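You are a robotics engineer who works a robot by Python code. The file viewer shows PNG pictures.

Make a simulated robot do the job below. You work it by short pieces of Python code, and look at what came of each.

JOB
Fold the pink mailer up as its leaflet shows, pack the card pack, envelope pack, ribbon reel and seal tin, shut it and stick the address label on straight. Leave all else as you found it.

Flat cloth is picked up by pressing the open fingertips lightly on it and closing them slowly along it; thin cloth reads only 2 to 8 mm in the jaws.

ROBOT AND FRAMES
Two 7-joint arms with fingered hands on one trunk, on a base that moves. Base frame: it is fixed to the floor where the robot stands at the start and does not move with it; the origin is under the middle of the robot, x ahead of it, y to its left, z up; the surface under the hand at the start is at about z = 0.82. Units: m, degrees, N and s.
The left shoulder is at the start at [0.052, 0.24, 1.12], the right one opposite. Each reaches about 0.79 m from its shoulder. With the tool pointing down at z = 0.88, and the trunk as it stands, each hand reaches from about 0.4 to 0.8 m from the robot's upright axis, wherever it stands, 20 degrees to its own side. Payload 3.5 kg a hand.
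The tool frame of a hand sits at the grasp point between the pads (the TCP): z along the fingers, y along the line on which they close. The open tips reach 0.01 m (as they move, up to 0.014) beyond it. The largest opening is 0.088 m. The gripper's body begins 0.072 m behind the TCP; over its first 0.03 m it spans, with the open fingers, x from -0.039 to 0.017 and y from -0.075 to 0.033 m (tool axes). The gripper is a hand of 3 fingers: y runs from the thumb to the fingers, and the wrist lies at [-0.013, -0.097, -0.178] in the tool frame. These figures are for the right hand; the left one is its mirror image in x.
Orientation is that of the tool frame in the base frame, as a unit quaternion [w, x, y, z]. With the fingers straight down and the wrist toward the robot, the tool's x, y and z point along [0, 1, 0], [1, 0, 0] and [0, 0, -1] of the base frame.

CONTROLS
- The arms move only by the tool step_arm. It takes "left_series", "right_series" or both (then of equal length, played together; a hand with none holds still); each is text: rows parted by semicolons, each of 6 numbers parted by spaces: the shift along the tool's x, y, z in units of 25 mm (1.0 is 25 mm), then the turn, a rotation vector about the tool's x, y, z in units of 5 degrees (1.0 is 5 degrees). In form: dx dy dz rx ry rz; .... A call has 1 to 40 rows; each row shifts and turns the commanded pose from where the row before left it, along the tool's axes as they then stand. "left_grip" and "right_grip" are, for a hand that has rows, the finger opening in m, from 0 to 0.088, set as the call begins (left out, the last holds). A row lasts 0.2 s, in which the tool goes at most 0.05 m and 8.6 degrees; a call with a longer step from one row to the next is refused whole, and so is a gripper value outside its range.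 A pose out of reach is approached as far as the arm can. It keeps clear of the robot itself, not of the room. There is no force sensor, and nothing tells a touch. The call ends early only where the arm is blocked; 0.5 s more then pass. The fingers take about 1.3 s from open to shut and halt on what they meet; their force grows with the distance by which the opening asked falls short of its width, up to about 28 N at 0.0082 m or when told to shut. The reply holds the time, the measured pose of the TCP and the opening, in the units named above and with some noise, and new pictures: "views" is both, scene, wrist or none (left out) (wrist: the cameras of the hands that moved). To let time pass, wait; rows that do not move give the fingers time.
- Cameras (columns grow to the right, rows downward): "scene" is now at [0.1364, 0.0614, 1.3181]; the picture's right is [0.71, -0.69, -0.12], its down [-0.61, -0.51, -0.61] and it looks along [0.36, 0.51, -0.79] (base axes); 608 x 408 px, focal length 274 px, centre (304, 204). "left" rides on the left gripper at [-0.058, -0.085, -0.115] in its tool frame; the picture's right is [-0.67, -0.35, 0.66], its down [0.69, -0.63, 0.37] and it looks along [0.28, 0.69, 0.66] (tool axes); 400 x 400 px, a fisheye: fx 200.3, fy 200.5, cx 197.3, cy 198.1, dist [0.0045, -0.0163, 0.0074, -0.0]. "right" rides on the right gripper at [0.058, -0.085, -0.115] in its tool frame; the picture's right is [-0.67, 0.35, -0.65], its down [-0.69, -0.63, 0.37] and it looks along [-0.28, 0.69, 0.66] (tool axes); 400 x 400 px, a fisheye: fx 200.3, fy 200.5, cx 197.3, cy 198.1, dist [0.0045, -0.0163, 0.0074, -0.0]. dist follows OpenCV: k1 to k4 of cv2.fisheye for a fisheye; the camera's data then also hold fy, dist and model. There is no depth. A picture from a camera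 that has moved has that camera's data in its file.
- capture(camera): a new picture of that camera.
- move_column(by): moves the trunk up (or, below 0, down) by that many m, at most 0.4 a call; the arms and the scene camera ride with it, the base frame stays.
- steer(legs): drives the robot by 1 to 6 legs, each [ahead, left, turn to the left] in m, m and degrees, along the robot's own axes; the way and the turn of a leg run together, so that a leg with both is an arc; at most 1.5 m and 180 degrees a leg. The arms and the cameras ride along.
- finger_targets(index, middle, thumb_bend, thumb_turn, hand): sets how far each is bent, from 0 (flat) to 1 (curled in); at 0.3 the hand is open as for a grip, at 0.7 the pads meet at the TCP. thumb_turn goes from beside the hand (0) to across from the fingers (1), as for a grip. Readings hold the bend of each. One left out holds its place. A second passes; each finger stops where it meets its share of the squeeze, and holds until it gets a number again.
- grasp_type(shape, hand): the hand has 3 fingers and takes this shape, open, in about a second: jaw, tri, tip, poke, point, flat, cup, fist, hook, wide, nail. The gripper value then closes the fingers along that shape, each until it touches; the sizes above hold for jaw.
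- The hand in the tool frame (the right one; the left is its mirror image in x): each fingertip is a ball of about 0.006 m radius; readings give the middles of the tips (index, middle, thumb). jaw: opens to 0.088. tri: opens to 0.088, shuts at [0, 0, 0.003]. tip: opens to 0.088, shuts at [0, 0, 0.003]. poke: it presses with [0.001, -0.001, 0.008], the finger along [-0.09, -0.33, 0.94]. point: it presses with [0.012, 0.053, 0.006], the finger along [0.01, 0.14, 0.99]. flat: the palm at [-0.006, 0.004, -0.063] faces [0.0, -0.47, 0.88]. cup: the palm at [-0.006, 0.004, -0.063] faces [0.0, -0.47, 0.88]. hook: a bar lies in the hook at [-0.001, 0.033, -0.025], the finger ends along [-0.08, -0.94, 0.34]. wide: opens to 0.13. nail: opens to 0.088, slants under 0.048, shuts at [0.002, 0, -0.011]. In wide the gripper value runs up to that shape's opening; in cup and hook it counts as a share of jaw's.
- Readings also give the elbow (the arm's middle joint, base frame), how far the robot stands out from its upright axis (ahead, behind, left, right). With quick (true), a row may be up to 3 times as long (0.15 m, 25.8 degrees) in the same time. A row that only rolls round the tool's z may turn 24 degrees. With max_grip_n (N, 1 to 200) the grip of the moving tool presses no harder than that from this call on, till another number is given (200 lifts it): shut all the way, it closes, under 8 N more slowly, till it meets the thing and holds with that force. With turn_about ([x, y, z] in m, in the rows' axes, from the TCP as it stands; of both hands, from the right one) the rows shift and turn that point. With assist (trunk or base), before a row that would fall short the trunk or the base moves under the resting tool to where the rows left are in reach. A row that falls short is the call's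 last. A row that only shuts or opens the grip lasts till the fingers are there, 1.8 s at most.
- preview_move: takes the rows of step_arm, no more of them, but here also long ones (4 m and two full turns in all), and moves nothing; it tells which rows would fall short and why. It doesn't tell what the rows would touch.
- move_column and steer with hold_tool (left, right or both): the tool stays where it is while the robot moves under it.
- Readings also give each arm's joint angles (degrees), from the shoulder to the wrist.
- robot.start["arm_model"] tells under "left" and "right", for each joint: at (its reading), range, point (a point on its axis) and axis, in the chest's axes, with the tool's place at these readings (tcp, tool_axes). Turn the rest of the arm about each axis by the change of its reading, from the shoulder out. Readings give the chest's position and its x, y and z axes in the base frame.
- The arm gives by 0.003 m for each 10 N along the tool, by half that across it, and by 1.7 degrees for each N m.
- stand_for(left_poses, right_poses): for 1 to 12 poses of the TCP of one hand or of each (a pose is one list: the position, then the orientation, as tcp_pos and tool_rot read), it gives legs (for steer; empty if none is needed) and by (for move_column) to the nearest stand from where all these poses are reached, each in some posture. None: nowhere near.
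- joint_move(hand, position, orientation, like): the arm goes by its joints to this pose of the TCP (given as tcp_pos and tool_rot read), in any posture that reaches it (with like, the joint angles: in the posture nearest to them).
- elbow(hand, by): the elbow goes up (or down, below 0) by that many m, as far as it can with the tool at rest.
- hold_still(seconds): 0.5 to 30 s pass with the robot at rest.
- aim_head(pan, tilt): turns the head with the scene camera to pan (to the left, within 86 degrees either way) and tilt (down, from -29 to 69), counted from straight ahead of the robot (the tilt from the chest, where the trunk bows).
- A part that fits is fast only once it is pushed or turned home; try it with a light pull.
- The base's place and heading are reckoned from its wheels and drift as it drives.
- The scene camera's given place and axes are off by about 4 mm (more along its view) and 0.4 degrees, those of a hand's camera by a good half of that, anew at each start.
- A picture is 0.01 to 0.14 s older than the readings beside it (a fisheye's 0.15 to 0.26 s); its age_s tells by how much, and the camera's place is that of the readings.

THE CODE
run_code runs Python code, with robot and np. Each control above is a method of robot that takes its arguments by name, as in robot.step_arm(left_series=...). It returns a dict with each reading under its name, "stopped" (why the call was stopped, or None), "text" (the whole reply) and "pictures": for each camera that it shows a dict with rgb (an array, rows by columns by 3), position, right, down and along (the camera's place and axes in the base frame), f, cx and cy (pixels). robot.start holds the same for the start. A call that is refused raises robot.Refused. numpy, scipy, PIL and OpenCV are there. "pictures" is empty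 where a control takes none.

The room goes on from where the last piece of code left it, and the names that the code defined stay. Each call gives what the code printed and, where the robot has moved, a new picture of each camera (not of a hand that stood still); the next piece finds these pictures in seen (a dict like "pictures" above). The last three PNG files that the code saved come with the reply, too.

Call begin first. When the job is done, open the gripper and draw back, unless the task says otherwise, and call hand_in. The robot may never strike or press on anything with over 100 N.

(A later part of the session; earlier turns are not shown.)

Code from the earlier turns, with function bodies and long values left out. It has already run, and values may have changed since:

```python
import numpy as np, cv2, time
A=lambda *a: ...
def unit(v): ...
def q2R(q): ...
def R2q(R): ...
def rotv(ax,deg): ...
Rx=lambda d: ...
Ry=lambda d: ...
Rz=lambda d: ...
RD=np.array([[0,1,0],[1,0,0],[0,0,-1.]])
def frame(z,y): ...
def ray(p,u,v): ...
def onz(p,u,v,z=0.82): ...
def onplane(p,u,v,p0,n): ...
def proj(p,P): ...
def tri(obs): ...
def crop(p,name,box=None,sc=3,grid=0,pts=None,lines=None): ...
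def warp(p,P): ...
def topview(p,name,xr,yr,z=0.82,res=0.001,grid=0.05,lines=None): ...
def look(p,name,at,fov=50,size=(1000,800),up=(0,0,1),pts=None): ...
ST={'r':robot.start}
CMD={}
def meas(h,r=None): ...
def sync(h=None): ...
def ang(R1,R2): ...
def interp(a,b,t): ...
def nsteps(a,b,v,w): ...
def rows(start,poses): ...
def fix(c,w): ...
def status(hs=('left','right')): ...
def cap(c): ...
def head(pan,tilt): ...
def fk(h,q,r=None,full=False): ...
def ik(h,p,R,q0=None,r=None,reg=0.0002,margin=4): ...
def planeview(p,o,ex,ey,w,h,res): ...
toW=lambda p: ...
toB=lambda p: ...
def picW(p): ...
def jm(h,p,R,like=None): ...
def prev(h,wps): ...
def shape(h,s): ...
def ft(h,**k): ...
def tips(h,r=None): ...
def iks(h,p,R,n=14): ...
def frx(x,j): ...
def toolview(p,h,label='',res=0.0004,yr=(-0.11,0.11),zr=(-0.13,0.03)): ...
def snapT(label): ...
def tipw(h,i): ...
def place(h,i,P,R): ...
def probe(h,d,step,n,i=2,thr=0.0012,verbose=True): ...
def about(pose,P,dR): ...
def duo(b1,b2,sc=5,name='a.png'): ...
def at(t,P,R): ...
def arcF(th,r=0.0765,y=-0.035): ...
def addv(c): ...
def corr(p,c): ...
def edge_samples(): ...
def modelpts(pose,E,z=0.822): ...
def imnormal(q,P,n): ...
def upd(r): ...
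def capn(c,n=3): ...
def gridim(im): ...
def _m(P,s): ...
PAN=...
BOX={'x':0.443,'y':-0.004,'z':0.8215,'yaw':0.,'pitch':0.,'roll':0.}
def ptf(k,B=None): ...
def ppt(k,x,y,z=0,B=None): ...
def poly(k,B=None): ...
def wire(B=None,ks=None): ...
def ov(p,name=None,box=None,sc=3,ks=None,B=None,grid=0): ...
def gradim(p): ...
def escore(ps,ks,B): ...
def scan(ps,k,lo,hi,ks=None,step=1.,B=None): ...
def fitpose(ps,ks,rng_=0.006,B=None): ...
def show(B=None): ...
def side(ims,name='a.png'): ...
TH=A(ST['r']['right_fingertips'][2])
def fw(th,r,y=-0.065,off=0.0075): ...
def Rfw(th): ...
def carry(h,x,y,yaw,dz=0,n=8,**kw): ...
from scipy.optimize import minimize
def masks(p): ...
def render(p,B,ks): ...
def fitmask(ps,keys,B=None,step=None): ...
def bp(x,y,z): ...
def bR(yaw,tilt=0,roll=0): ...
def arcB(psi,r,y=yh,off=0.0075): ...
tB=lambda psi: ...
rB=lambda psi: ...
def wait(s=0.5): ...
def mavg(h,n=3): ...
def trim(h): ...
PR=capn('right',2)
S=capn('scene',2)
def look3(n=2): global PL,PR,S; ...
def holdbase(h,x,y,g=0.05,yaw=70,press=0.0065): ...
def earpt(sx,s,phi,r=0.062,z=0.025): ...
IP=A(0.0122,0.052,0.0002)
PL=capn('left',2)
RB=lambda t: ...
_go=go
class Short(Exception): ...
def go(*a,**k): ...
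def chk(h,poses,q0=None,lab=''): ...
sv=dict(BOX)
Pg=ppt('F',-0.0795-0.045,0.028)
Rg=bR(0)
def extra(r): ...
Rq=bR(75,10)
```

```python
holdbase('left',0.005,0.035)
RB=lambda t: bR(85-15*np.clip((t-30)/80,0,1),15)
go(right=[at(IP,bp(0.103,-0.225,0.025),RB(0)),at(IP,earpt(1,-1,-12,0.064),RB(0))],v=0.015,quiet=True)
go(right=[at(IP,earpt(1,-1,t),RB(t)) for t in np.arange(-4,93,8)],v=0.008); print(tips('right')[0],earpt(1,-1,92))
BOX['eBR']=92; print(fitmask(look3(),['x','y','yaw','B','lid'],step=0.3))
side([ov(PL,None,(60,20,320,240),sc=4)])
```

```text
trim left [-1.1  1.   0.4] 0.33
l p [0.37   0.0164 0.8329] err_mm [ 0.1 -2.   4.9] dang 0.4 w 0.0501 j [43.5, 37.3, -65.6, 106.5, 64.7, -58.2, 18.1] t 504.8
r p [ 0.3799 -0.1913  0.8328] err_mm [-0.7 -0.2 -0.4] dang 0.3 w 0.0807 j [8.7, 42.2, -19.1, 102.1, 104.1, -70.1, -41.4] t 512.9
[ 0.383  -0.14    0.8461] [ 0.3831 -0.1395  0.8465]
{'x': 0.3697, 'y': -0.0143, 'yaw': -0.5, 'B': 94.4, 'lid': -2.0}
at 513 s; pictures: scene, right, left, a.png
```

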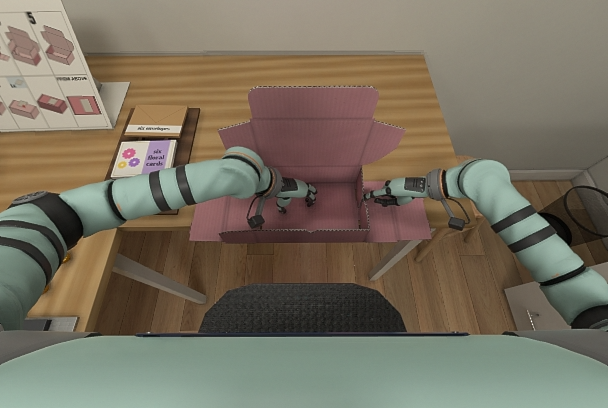

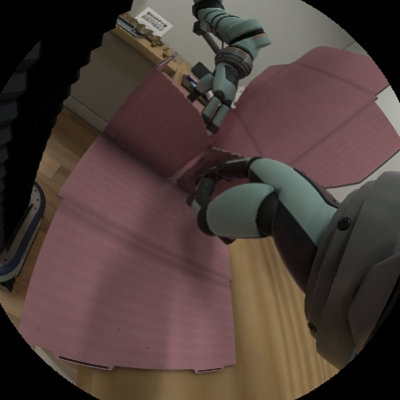

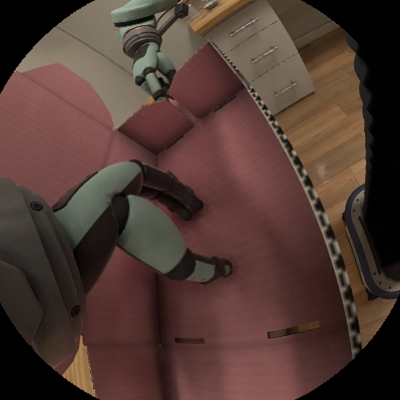

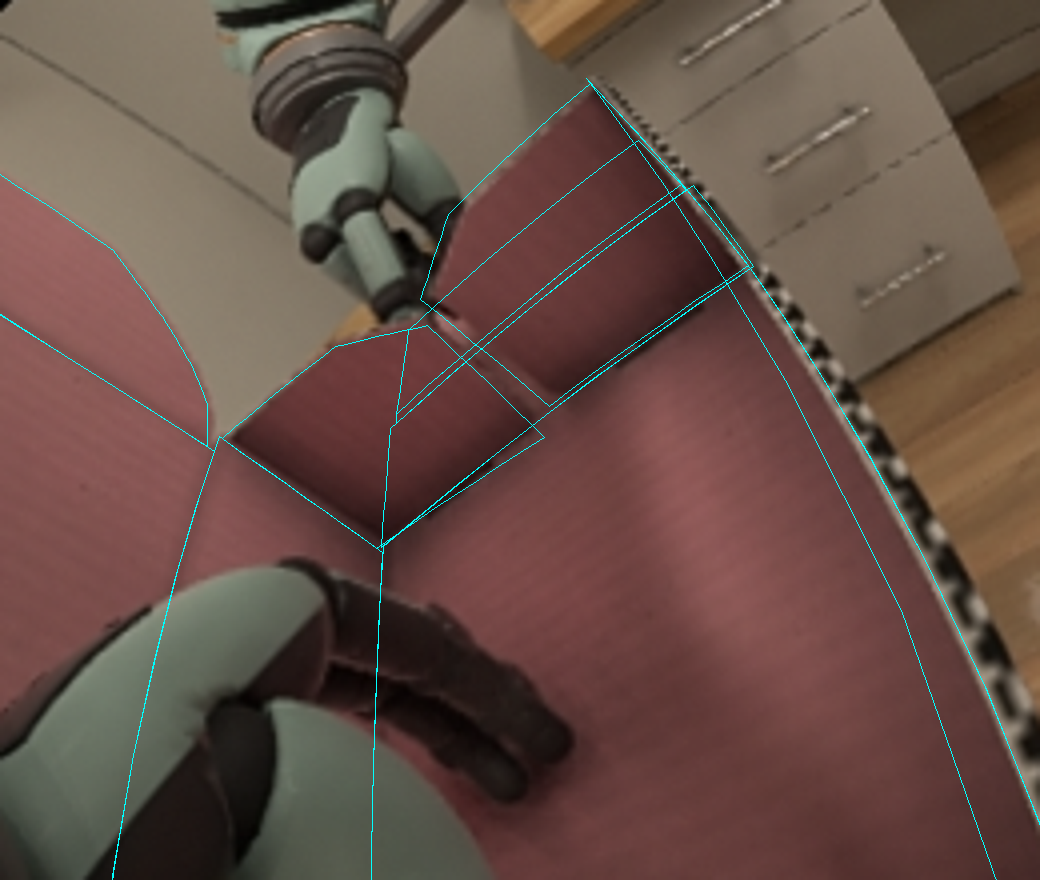

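```python
BOX.update(B=91,lid=0,F=89)
def fitedge(ps,keys,ks=None,B=None,step=1):
    B=B or BOX; ks=ks or list(PAN); sc=np.array([0.002 if k in('x','y','z') else (0.7 if k in('yaw','pitch','roll') else 2) for k in keys])*step
    x0=np.array([B[k] for k in keys])
    def f(z):
        C=dict(B); C.update(zip(keys,x0+z*sc)); return -escore(ps,ks,C)
    z=np.zeros(len(keys)); r=minimize(f,z,method='Nelder-Mead',options=dict(initial_simplex=np.vstack([z,z+np.eye(len(z))]),xatol=0.05,fatol=1e-3,maxfev=60*len(z)))
    B.update(zip(keys,[float(v) for v in x0+r.x*sc])); return {k:round(B[k],4 if k in('x','y','z') else 1) for k in keys}
print(fitmask([S,PL,PR],['x','y','yaw'],step=0.3))
Rq=bR(82,15)
go(right=[at(IP,earpt(1,-1,t),Rq) for t in list(np.arange(95,144,8))],v=0.008); print(tips('right')[0],earpt(1,-1,143))
PL=capn('left',2); print(scan([PL],'eBR',120,155))
go(right=[at(IP,earpt(1,-1,t),Rq) for t in list(np.arange(135,70,-8))]+[at(IP,bp(0.015,-0.19,0.04),Rq)],v=0.009)
look3(); print(scan([PL,S],'eBR',70,110),scan([PL,S],'eFR',70,110))
side([ov(PL,None,(60,20,320,240),sc=3.5,ks=['eBR','eFR','F','B']),ov(S,None,(280,130,420,260),sc=6,ks=['eBR','eFR','F','B'])])
```

```text
{'x': 0.3671, 'y': -0.0143, 'yaw': 0.1}
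r p [ 0.4073 -0.1408  0.8333] err_mm [-1.4 -2.5  0.1] dang 0.6 w 0.0807 j [19.4, 36.2, -24.9, 93.6, 106.5, -76.1, -43.2] t 516.2
[ 0.4014 -0.0908  0.8454] [ 0.4035 -0.0868  0.8465]
(140.0, np.float64(0.741), 0.555)
r p [ 0.3877 -0.2566  0.8489] err_mm [-0.1 -0.8  0.7] dang 0.3 w 0.0 j [12.2, 48.8, -16.1, 93.0, 123.0, -82.8, -52.3] t 519.7
(98.0, np.float64(0.717), 0.576) (90.0, np.float64(0.592), 0.451)
at 520 s; pictures: scene, right, a.png
```

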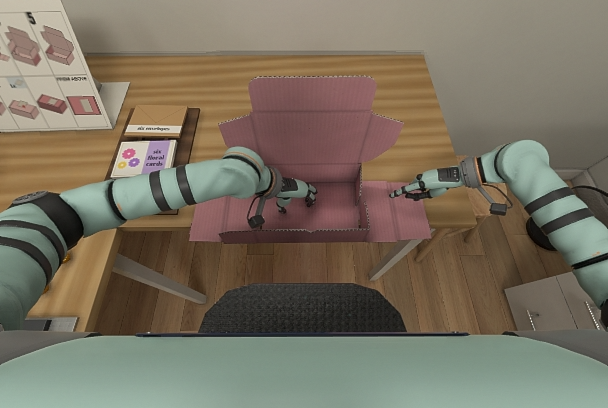

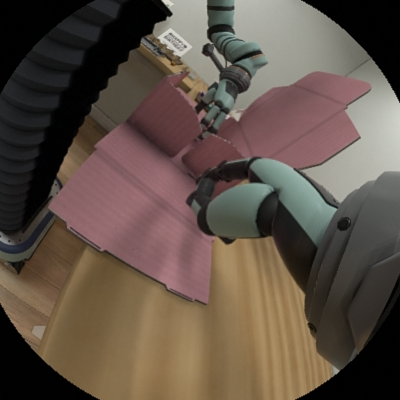

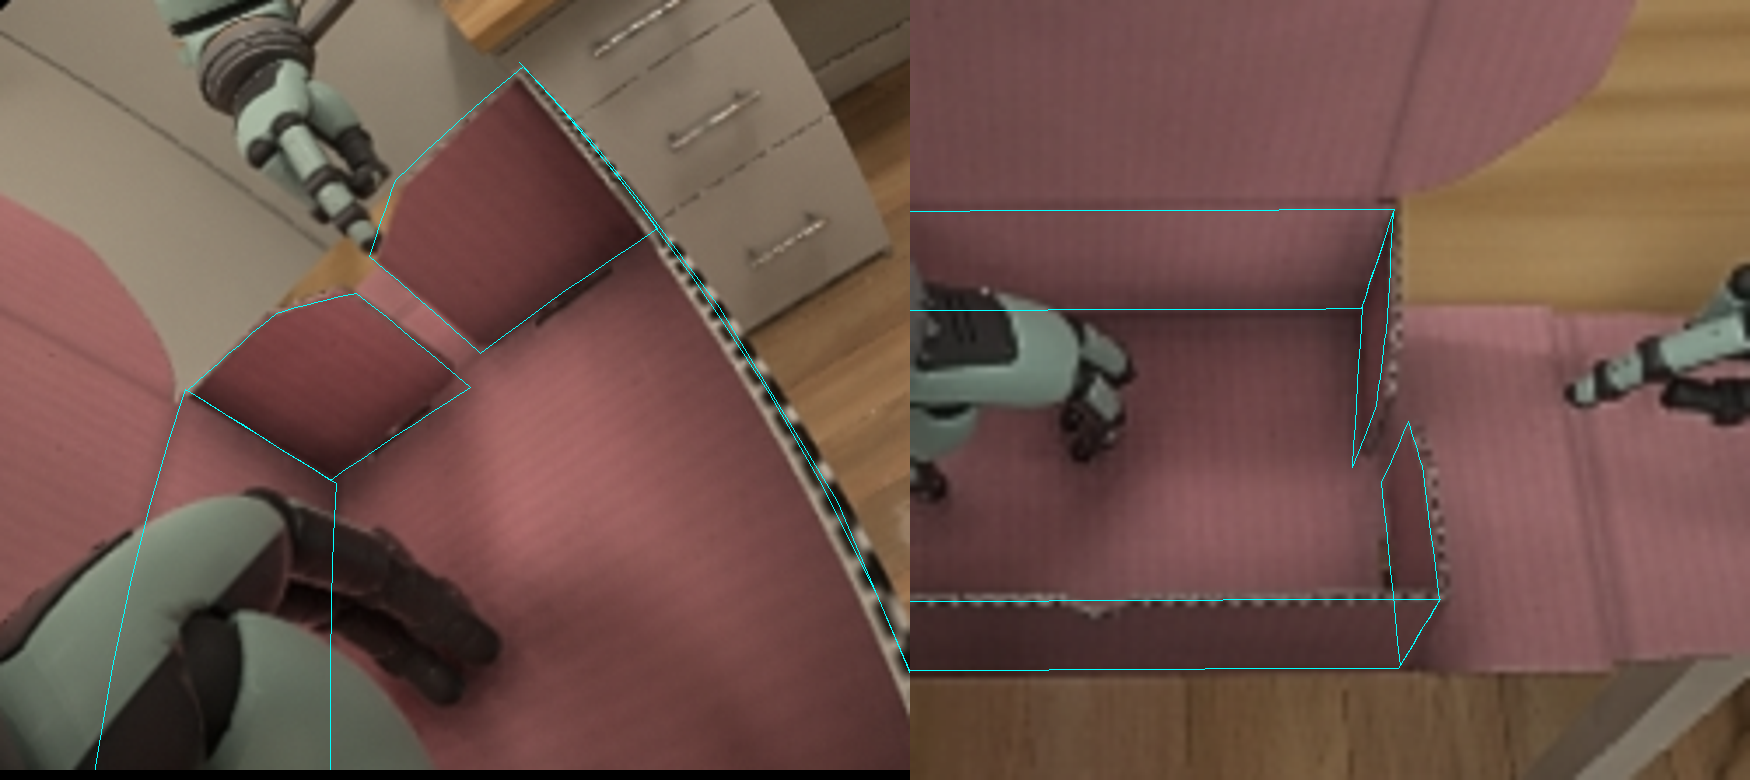

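```python
go(right=(A(0.38,-0.30,0.97),Rz(70)@RD),quiet=True); shape('right','jaw')
go(left=[(bp(0.005,0.035,0.02),None),(bp(0.0,0.05,0.12),None),(A(0.34,0.24,0.96),Rz(-75)@RD)],v=0.02,quiet=True); shape('left','point'); wait(1.0)
print(ST['r']['left_fingertips'])
print(fitmask(look3(),['x','y','yaw','B','lid','F'],step=0.4))
holdbase('right',0.005,-0.03,g=0.045)
IPL=A(-0.0122,0.052,0.0002)
Re=bR(-85,15)
pth=[at(IPL,earpt(-1,1,-15,0.066,0.11),Re),at(IPL,earpt(-1,1,-15,0.066),Re)]
ok=prev('left',pth+[at(IPL,earpt(-1,1,t),Re) for t in (30,90,140)]+[at(IPL,bp(0.103,0.225,0.025),Re)])
```

```text
[[-0.0112, 0.0531, 0.0004], [0.0076, -0.0068, -0.0482], [-0.0154, 0.0259, -0.0221]]
{'x': 0.366, 'y': -0.0163, 'yaw': 0.4, 'B': 89.1, 'lid': -1.8, 'F': 94.4}
trim right [-0.2  0.9 -0.5] 0.51
r p [ 0.3716 -0.0481  0.8328] err_mm [ 0.4 -1.8  4.8] dang 0.4 w 0.0442 j [27.7, 33.5, -46.0, 108.1, 70.3, -72.3, 4.2] t 540.5
every row is in reach
at 540 s; pictures: scene, right, left
```

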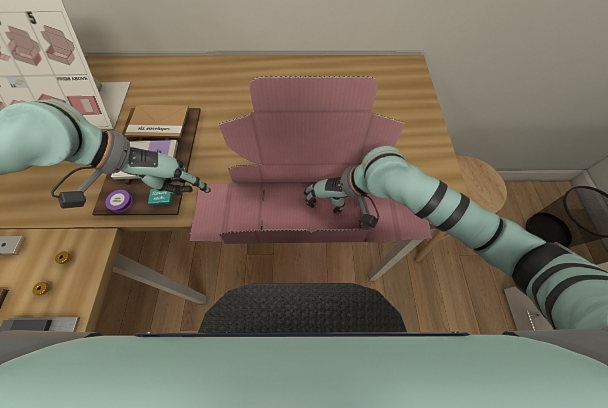

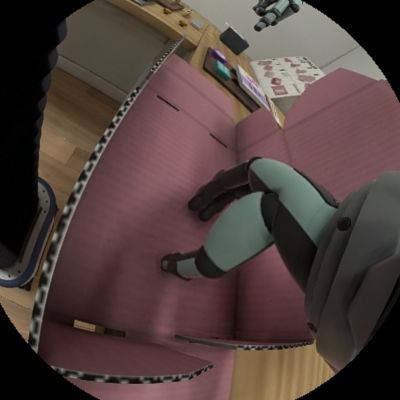

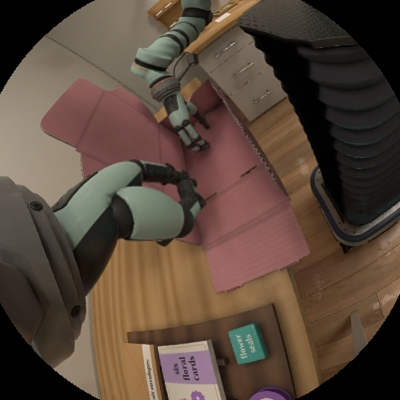

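```python
BOX['F']=89
go(left=pth,v=0.02,quiet=True); trim('left')
go(left=[at(IPL,earpt(-1,1,t),Re) for t in list(np.arange(-7.5,143,7.5))],v=0.008); print(tips('left')[0],earpt(-1,1,142.5))
PR=capn('right',2); print(scan([PR],'eFL',120,155))
go(left=[at(IPL,earpt(-1,1,t),Re) for t in list(np.arange(135,70,-8))]+[at(IPL,bp(0.0,0.215,0.04),Re)],v=0.009)
look3(); print(scan([PR,S],'eFL',70,110)); print(fitmask([S,PL,PR],['x','y','yaw'],step=0.3))
side([ov(PR,None,(80,20,340,240),sc=3.5,ks=['eBL','eFL','F','B']),ov(S,None,(190,130,330,260),sc=6,ks=['eBL','eFL','F','B'])])
```

```text
trim left [ 1.7 -1.  -0.2] 0.41
l p [0.337  0.1091 0.8334] err_mm [-0.   1.4  0.2] dang 0.3 w 0.0805 j [29.6, 55.3, -57.6, 109.5, 101.7, -40.6, -42.1] t 553.7
[0.3311 0.0592 0.8468] [0.3296 0.0564 0.8465]
(140.0, np.float64(0.784), 0.603)
l p [0.3727 0.2503 0.8494] err_mm [0.9 0.4 1.2] dang 0.4 w 0.0805 j [23.2, 66.5, -44.0, 97.2, 135.7, -58.2, -68.0] t 557.7
(97.0, np.float64(0.864), 0.594)
{'x': 0.3677, 'y': -0.0162, 'yaw': 0.7}
at 558 s; pictures: scene, left, a.png
```

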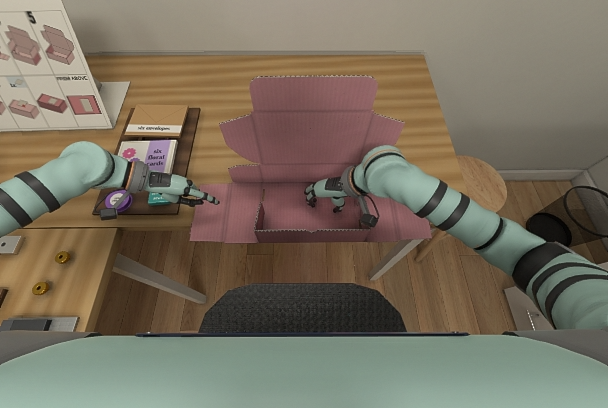

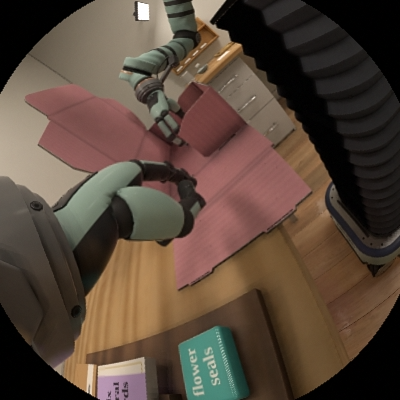

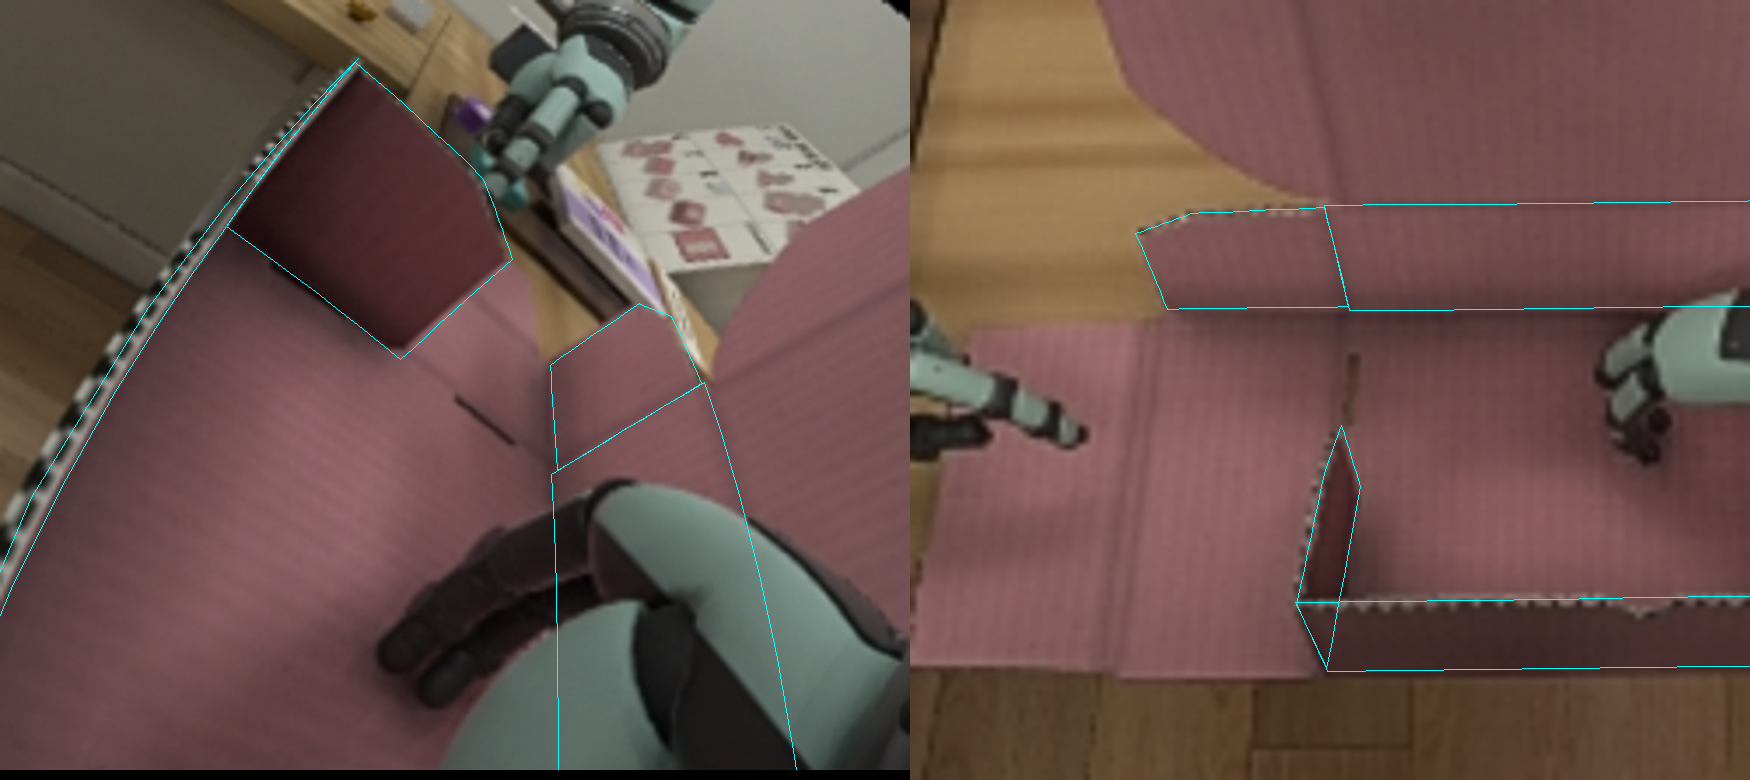

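```python
Rq=bR(-82,15)
pth=[at(IPL,bp(0.085,0.222,0.035),Rq),at(IPL,bp(0.103,0.21,0.025),Rq),at(IPL,earpt(1,1,-12,0.064),Rq)]
if prev('left',pth):
    go(left=pth,v=0.015)
    go(left=[at(IPL,earpt(1,1,t),Rq) for t in list(np.arange(-4,141,8))],v=0.008); print(tips('left')[0],earpt(1,1,140))
    PR=capn('right',2); print(scan([PR],'eBL',120,155))
    go(left=[at(IPL,earpt(1,1,t),Rq) for t in list(np.arange(132,70,-8))]+[at(IPL,bp(0.015,0.19,0.04),Rq)],v=0.009)
    look3(); print(scan([PR,S],'eBL',70,110),scan([PR,S],'eFL',70,110)); print(fitmask([S,PL,PR],['B','lid'],step=0.3))
    side([ov(PR,None,(80,20,340,240),sc=3.5,ks=['eBL','eFL','F','B']),ov(PL,None,(100,40,340,280),sc=3.3)])
```

```text
every row is in reach
l p [0.4702 0.2149 0.8322] err_mm [ 0.  -0.3 -1. ] dang 0.4 w 0.0805 j [37.8, 51.4, -48.5, 74.7, 135.1, -63.0, -65.7] t 560.3
l p [0.4054 0.1103 0.8353] err_mm [ 0.2 -0.3  2.1] dang 0.4 w 0.0805 j [36.4, 50.6, -57.0, 96.3, 112.2, -43.7, -47.9] t 568.4
[0.4004 0.0595 0.8493] [0.4007 0.0591 0.8465]
(141.0, np.float64(0.763), 0.592)
l p [0.384  0.2263 0.8491] err_mm [-1.   0.8  0.9] dang 0.3 w 0.0001 j [25.8, 64.8, -46.8, 98.6, 130.9, -52.2, -63.5] t 571.7
(94.0, np.float64(0.822), 0.623) (99.0, np.float64(0.846), 0.6)
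{'B': 87.5, 'lid': -0.9}
at 572 s; pictures: scene, left, a.png
```

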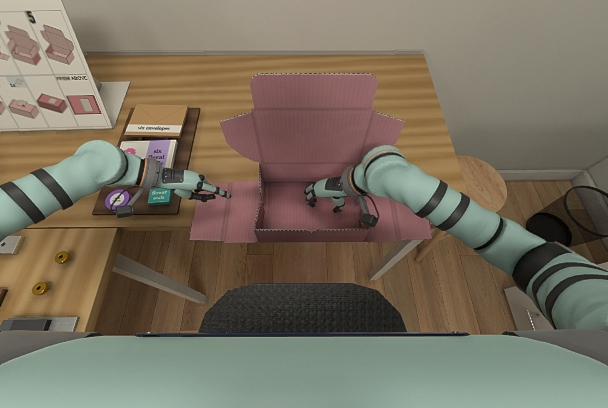

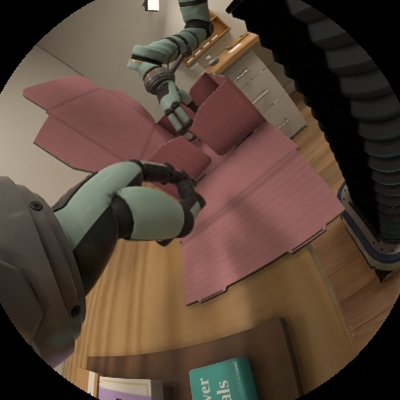

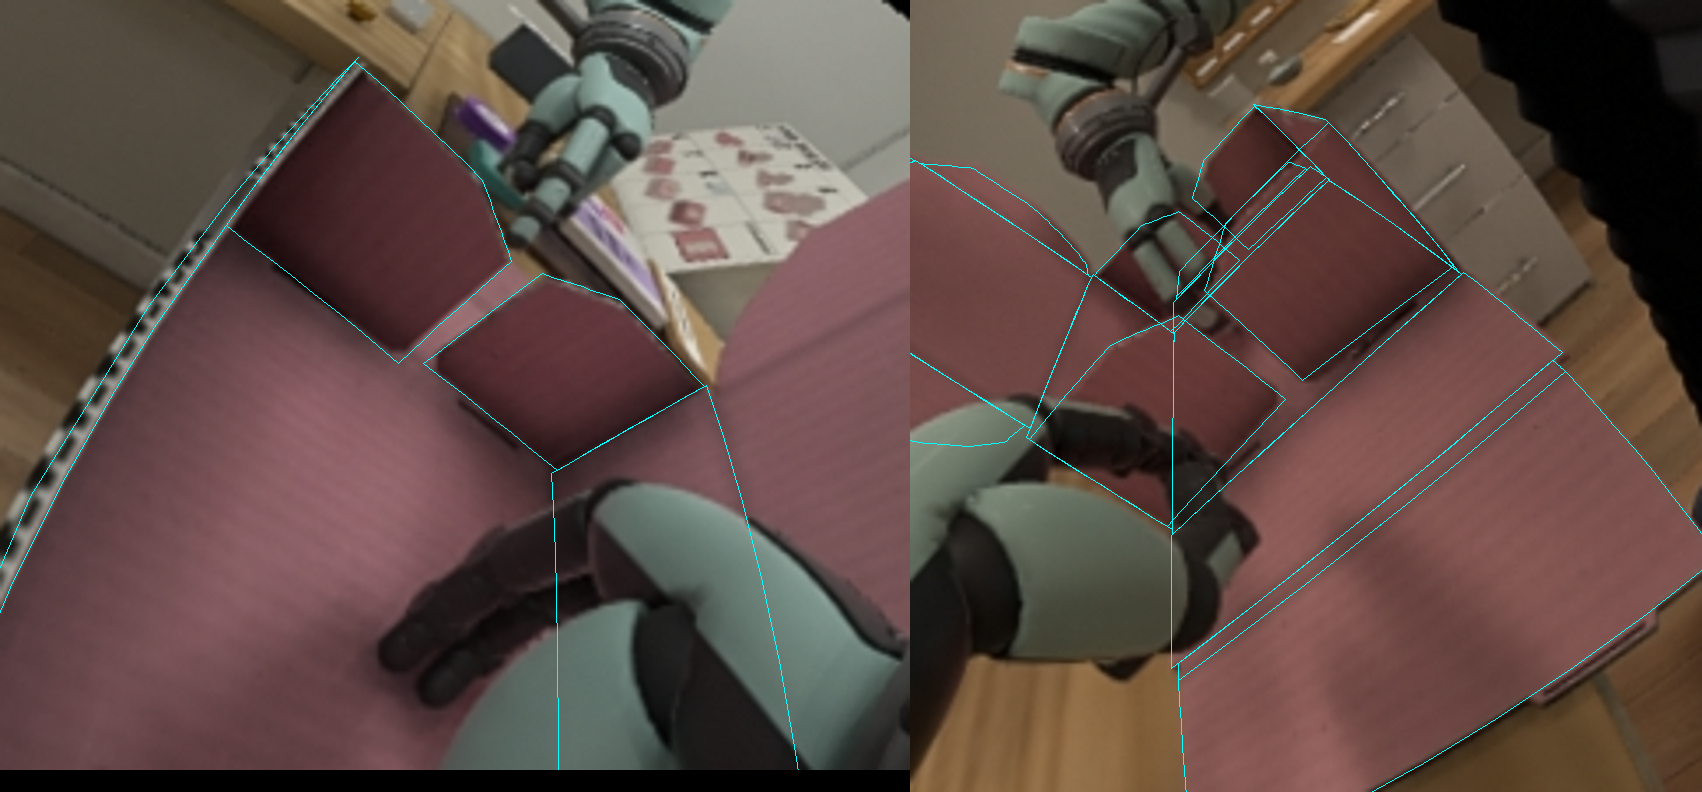

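```python
go(left=(A(0.34,0.27,0.95),Rz(-80)@RD),quiet=True); shape('left','nail'); wait(1.0); go(left=(None,None),lg=0.048,quiet=True); wait(0.5)
THL=A(ST['r']['left_fingertips'][2]); print(THL)
Rh=bR(70)
go(right=[(bp(0.005,-0.03,0.017),Rh)],v=0.004,quiet=True); go(right=[(bp(0.005,-0.062,0.017),Rh)],v=0.008,rg=0.035,quiet=True); go(right=(bp(0.005,-0.062,0.0055),Rh),v=0.003); print(tips('right'))
print(fitmask(look3(),['x','y','yaw'],step=0.3))
def sidept(s,S_,T_,I_,x,d,off=0.0075):
    k='L' if s>0 else 'R'; C=dict(BOX); C.update({'S'+k:S_,'T'+k:T_,'I'+k:I_}); return ppt('I'+k,x,s*(0.203+d),-off,C)
Rk=bR(-90,28); xh=-0.063
pth=[at(THL,bp(xh,0.30,0.06),Rk),at(THL,bp(xh,0.30,-0.012),Rk),at(THL,bp(xh,0.268,-0.012),Rk)]
print(bp(xh,0.268,0))
if prev('left',pth):
    go(left=pth[0],quiet=True); trim('left'); go(left=pth[1],v=0.012); print(tips('left'))
```

```text
[ 0.0002 -0.0301 -0.0108]
r p [ 0.3736 -0.0805  0.8329] err_mm [ 0.1 -2.3  5.9] dang 0.1 w 0.0347 j [25.7, 37.7, -43.2, 109.1, 74.2, -71.1, -0.3] t 580.6
[[ 0.3762 -0.0569  0.8287]
 [ 0.3898 -0.0617  0.8302]
 [ 0.3656 -0.1035  0.8299]]
{'x': 0.3682, 'y': -0.0175, 'yaw': 0.7}
[0.3017 0.2497 0.8215]
every row is in reach
trim left [-0.6  0.6  0.8] 0.3
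l p [0.3021 0.2491 0.8146] err_mm [ 0.6 -1.   0.5] dang 0.3 w 0.0485 j [7.1, 60.1, -34.3, 92.8, 148.5, -70.3, -85.4] t 584.3
[[0.3025 0.2276 0.8381]
 [0.3102 0.2708 0.8487]
 [0.3019 0.2807 0.8101]]
at 584 s; pictures: scene, right, left
```

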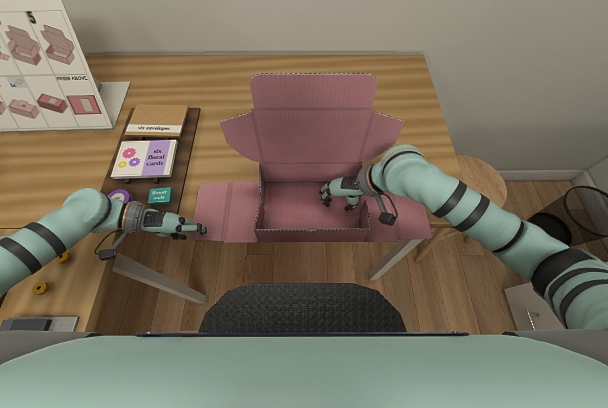

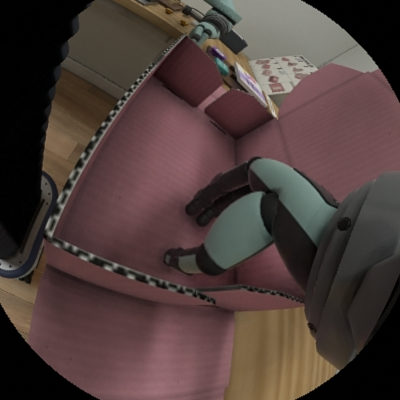

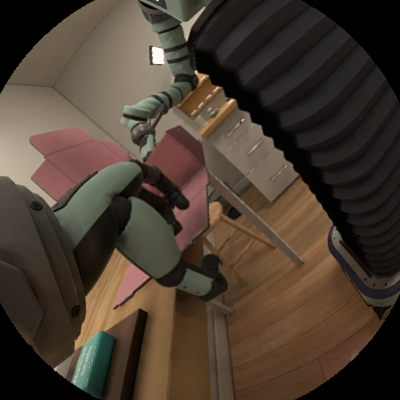

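```python
go(left=pth[2],v=0.006,quiet=True)
def Rs(s,t): return bR(-s*90,t)
wp=[at(THL,sidept(1,S_,c*0.5,c*0.5,x_,d_),Rs(1,t_)) for S_,c,x_,d_,t_ in[(0,0,xh,0.065,28),(3,3,xh,0.065,28),(7,7,xh,0.064,28),(12,12,xh,0.063,26),(18,18,xh,0.062,24),(22,22,-0.045,0.061,22),(26,26,-0.025,0.060,20),(32,30,-0.012,0.060,20),(40,35,-0.012,0.060,20)]]
go(left=wp,v=0.007); print(tips('left')[2])
BOX.update(SL=40,TL=17,IL=17)
print(fitmask(look3(),['SL','IL'],step=0.5))
side([ov(PR,None,(80,0,340,220),sc=3.5,ks=['SL','TL','IL']),ov(S,None,(160,120,330,260),sc=5.5,ks=['SL','TL','IL','base'])])
```

```text
l p [0.3545 0.1538 0.9318] err_mm [ 0.8 -1.4 -0.3] dang 0.2 w 0.0477 j [28.7, 64.8, -42.5, 113.6, 127.9, -55.7, -49.8] t 592.0
[0.3543 0.1858 0.9316]
{'SL': 46.0, 'IL': 5.3}
at 592 s; pictures: scene, left, a.png
```

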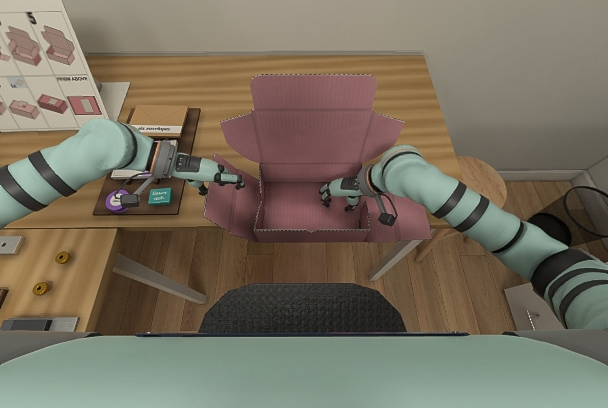

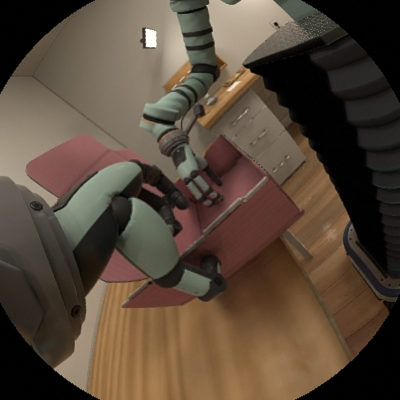

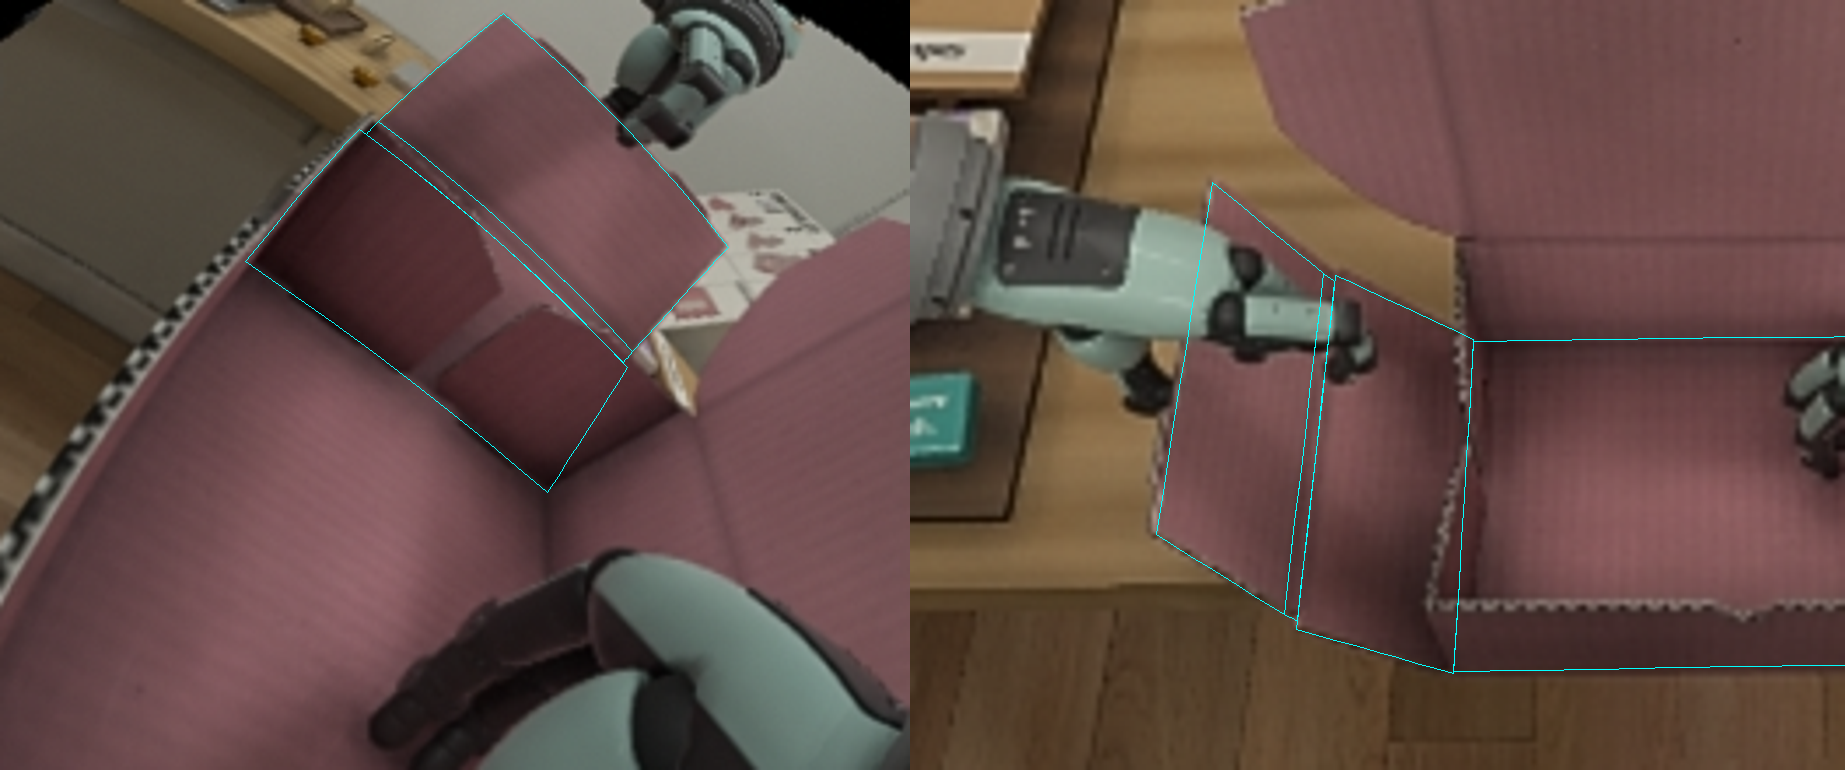

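```python
wp=[at(THL,sidept(1,S_,c*0.5,c*0.5,x_,0.060),Rs(1,t_)) for S_,c,x_,t_ in[(52,25,-0.015,20),(60,25,-0.018,20),(70,25,-0.02,20),(80,25,-0.022,20),(90,25,-0.025,20),(90,40,-0.025,20),(90,55,-0.025,20),(90,70,-0.025,18)]]
go(left=wp,v=0.007); print(tips('left')[2])
BOX.update(SL=90,TL=35,IL=35)
print(fitmask(look3(),['x','y','yaw'],step=0.3))
side([ov(PR,None,(80,0,340,220),sc=3.5,ks=['SL','TL','IL']),ov(PL,None,(80,80,340,340),sc=3,ks=['SL','TL','IL','base'])])
```

```text
l p [0.3421 0.0108 0.9303] err_mm [-0.5 -2.   1.3] dang 0.2 w 0.048 j [44.3, 47.2, -59.0, 116.1, 94.8, -47.2, -17.6] t 597.9
[0.3423 0.044  0.9316]
{'x': 0.3684, 'y': -0.0149, 'yaw': 0.2}
at 598 s; pictures: scene, right, left, a.png
```

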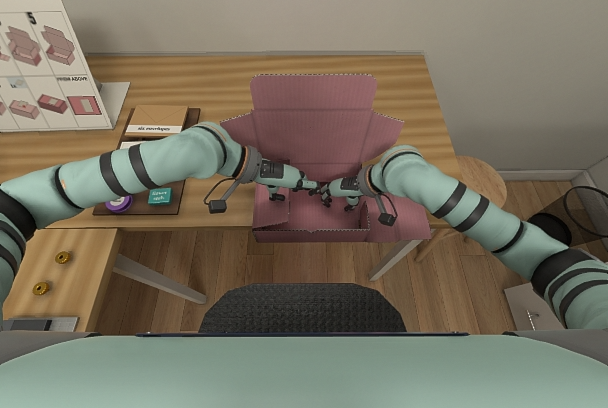

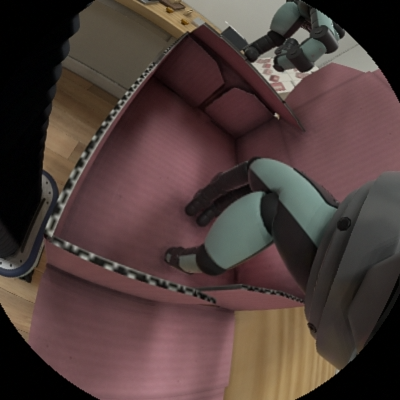

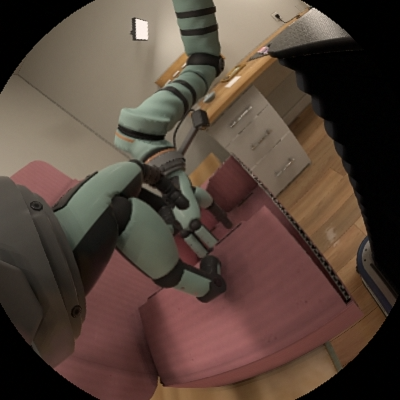

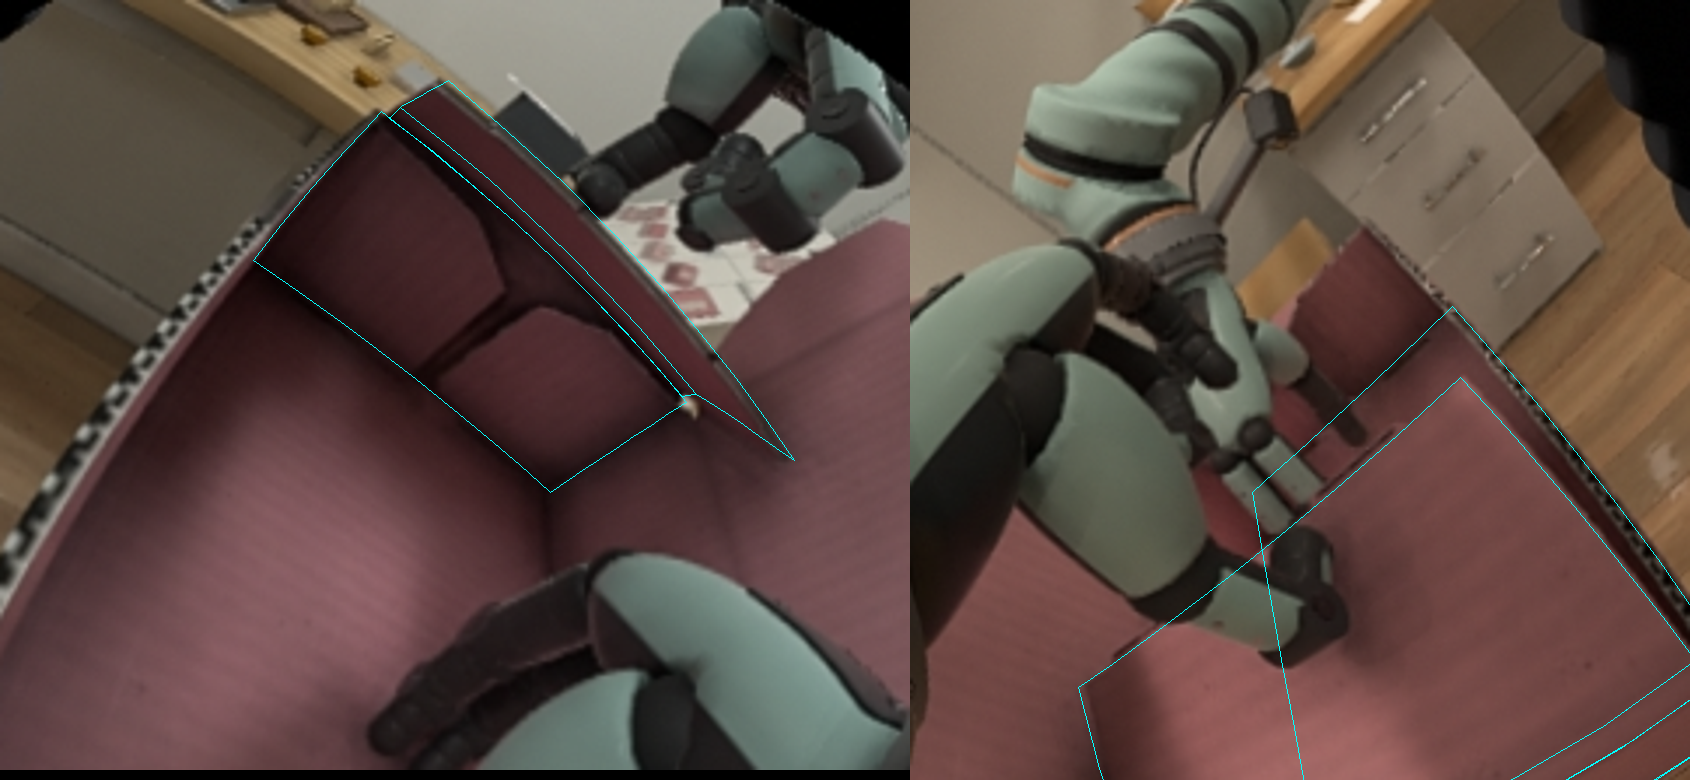

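```python
wp=[at(THL,sidept(1,S_,c*0.5,c*0.5,-0.02,d_),Rs(1,20)) for S_,c,d_ in[(90,55,.06),(90,40,.06),(80,35,.06),(70,30,.06),(60,25,.062),(52,22,.065),(45,18,.07),(40,14,.08),(40,14,.10)]]
go(left=wp,v=0.009); 
BOX.update(SL=48,TL=12,IL=12)
print(fitmask(look3(),['SL','TL'],step=0.6))
side([ov(PR,None,(80,0,340,220),sc=3.5,ks=['SL','TL','IL']),ov(S,None,(160,120,330,260),sc=5.5,ks=['SL','TL','IL','base'])])
shape('left','jaw'); wait(1.0); print(ST['r']['left_fingertips'])
```

```text
l p [0.3467 0.1991 0.9527] err_mm [-0.6 -1.9  1. ] dang 0.1 w 0.048 j [24.9, 72.7, -37.4, 114.2, 138.8, -59.8, -56.0] t 604.1
{'SL': 50.8, 'TL': 22.4}
[[-0.0056, 0.0495, 0.0019], [0.009, 0.0504, 0.0042], [0.0, -0.0502, 0.0009]]
at 607 s; pictures: scene, left, a.png
```

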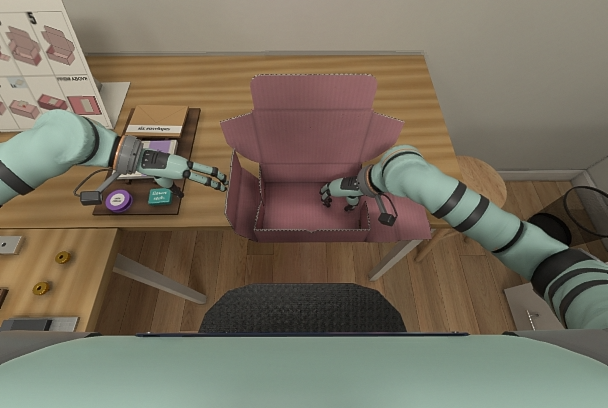

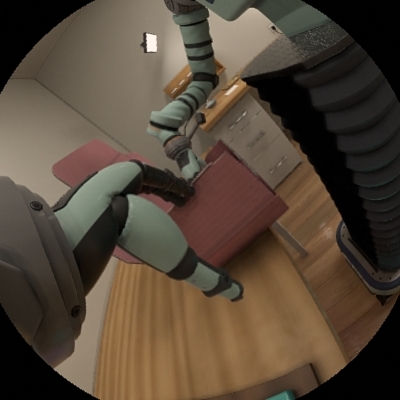

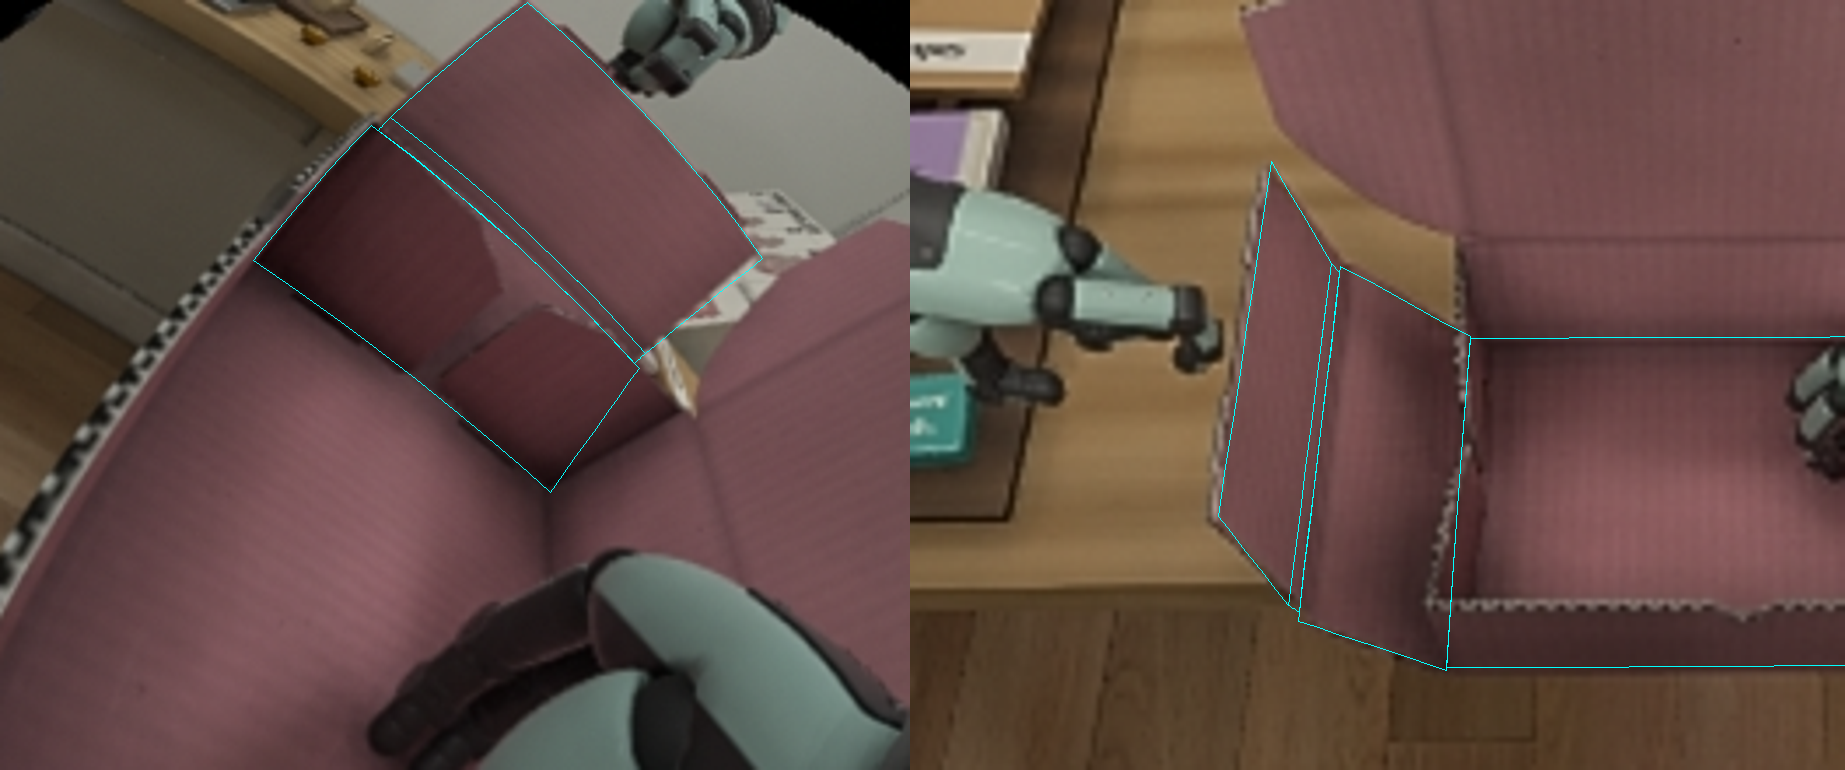

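```python
FG=lambda g: A(0,(g+0.012)/2,0.003)
xs_=-0.008
go(left=(CMD['left'][0]+A(0,0.03,0),None),v=0.015,lg=0.088,quiet=True)
p0=sidept(1,48,15,15,xs_,0.058,0.02)
go(left=at(FG(0.088),p0,Rs(1,40)),v=0.015,quiet=True); trim('left')
seq=[(51,34,40),(60,34,40),(70,34,40),(80,34,40),(90,34,40),(90,48,38),(90,62,35),(90,76,30),(90,90,25)]
go(left=[at(FG(0.088),sidept(1,S_,c/2,c/2,xs_,0.058),Rs(1,t_)) for S_,c,t_ in seq],v=0.007)
def btips(h): return np.array([Rz(-BOX['yaw'])@(t-A(BOX['x'],BOX['y'],BOX['z'])) for t in tips(h)])
print(btips('left'))
BOX.update(SL=90,TL=45,IL=45); look3()
side([ov(PR,None,(80,0,340,220),sc=3.5,ks=['SL','TL','IL']),ov(PL,None,(80,80,340,340),sc=3,ks=['SL','TL','IL','base'])])
```

```text
trim left [ 0.9 -1.5  0.3] 0.39
l p [0.3603 0.0891 0.8915] err_mm [0.4 0.1 0.8] dang 0.3 w 0.0802 j [22.9, 45.6, -37.1, 106.5, 116.5, -61.5, -47.5] t 619.4
[[-0.0132  0.0584  0.0892]
 [ 0.0013  0.0575  0.0886]
 [-0.008   0.1495  0.0479]]
at 622 s; pictures: scene, left, a.png
```

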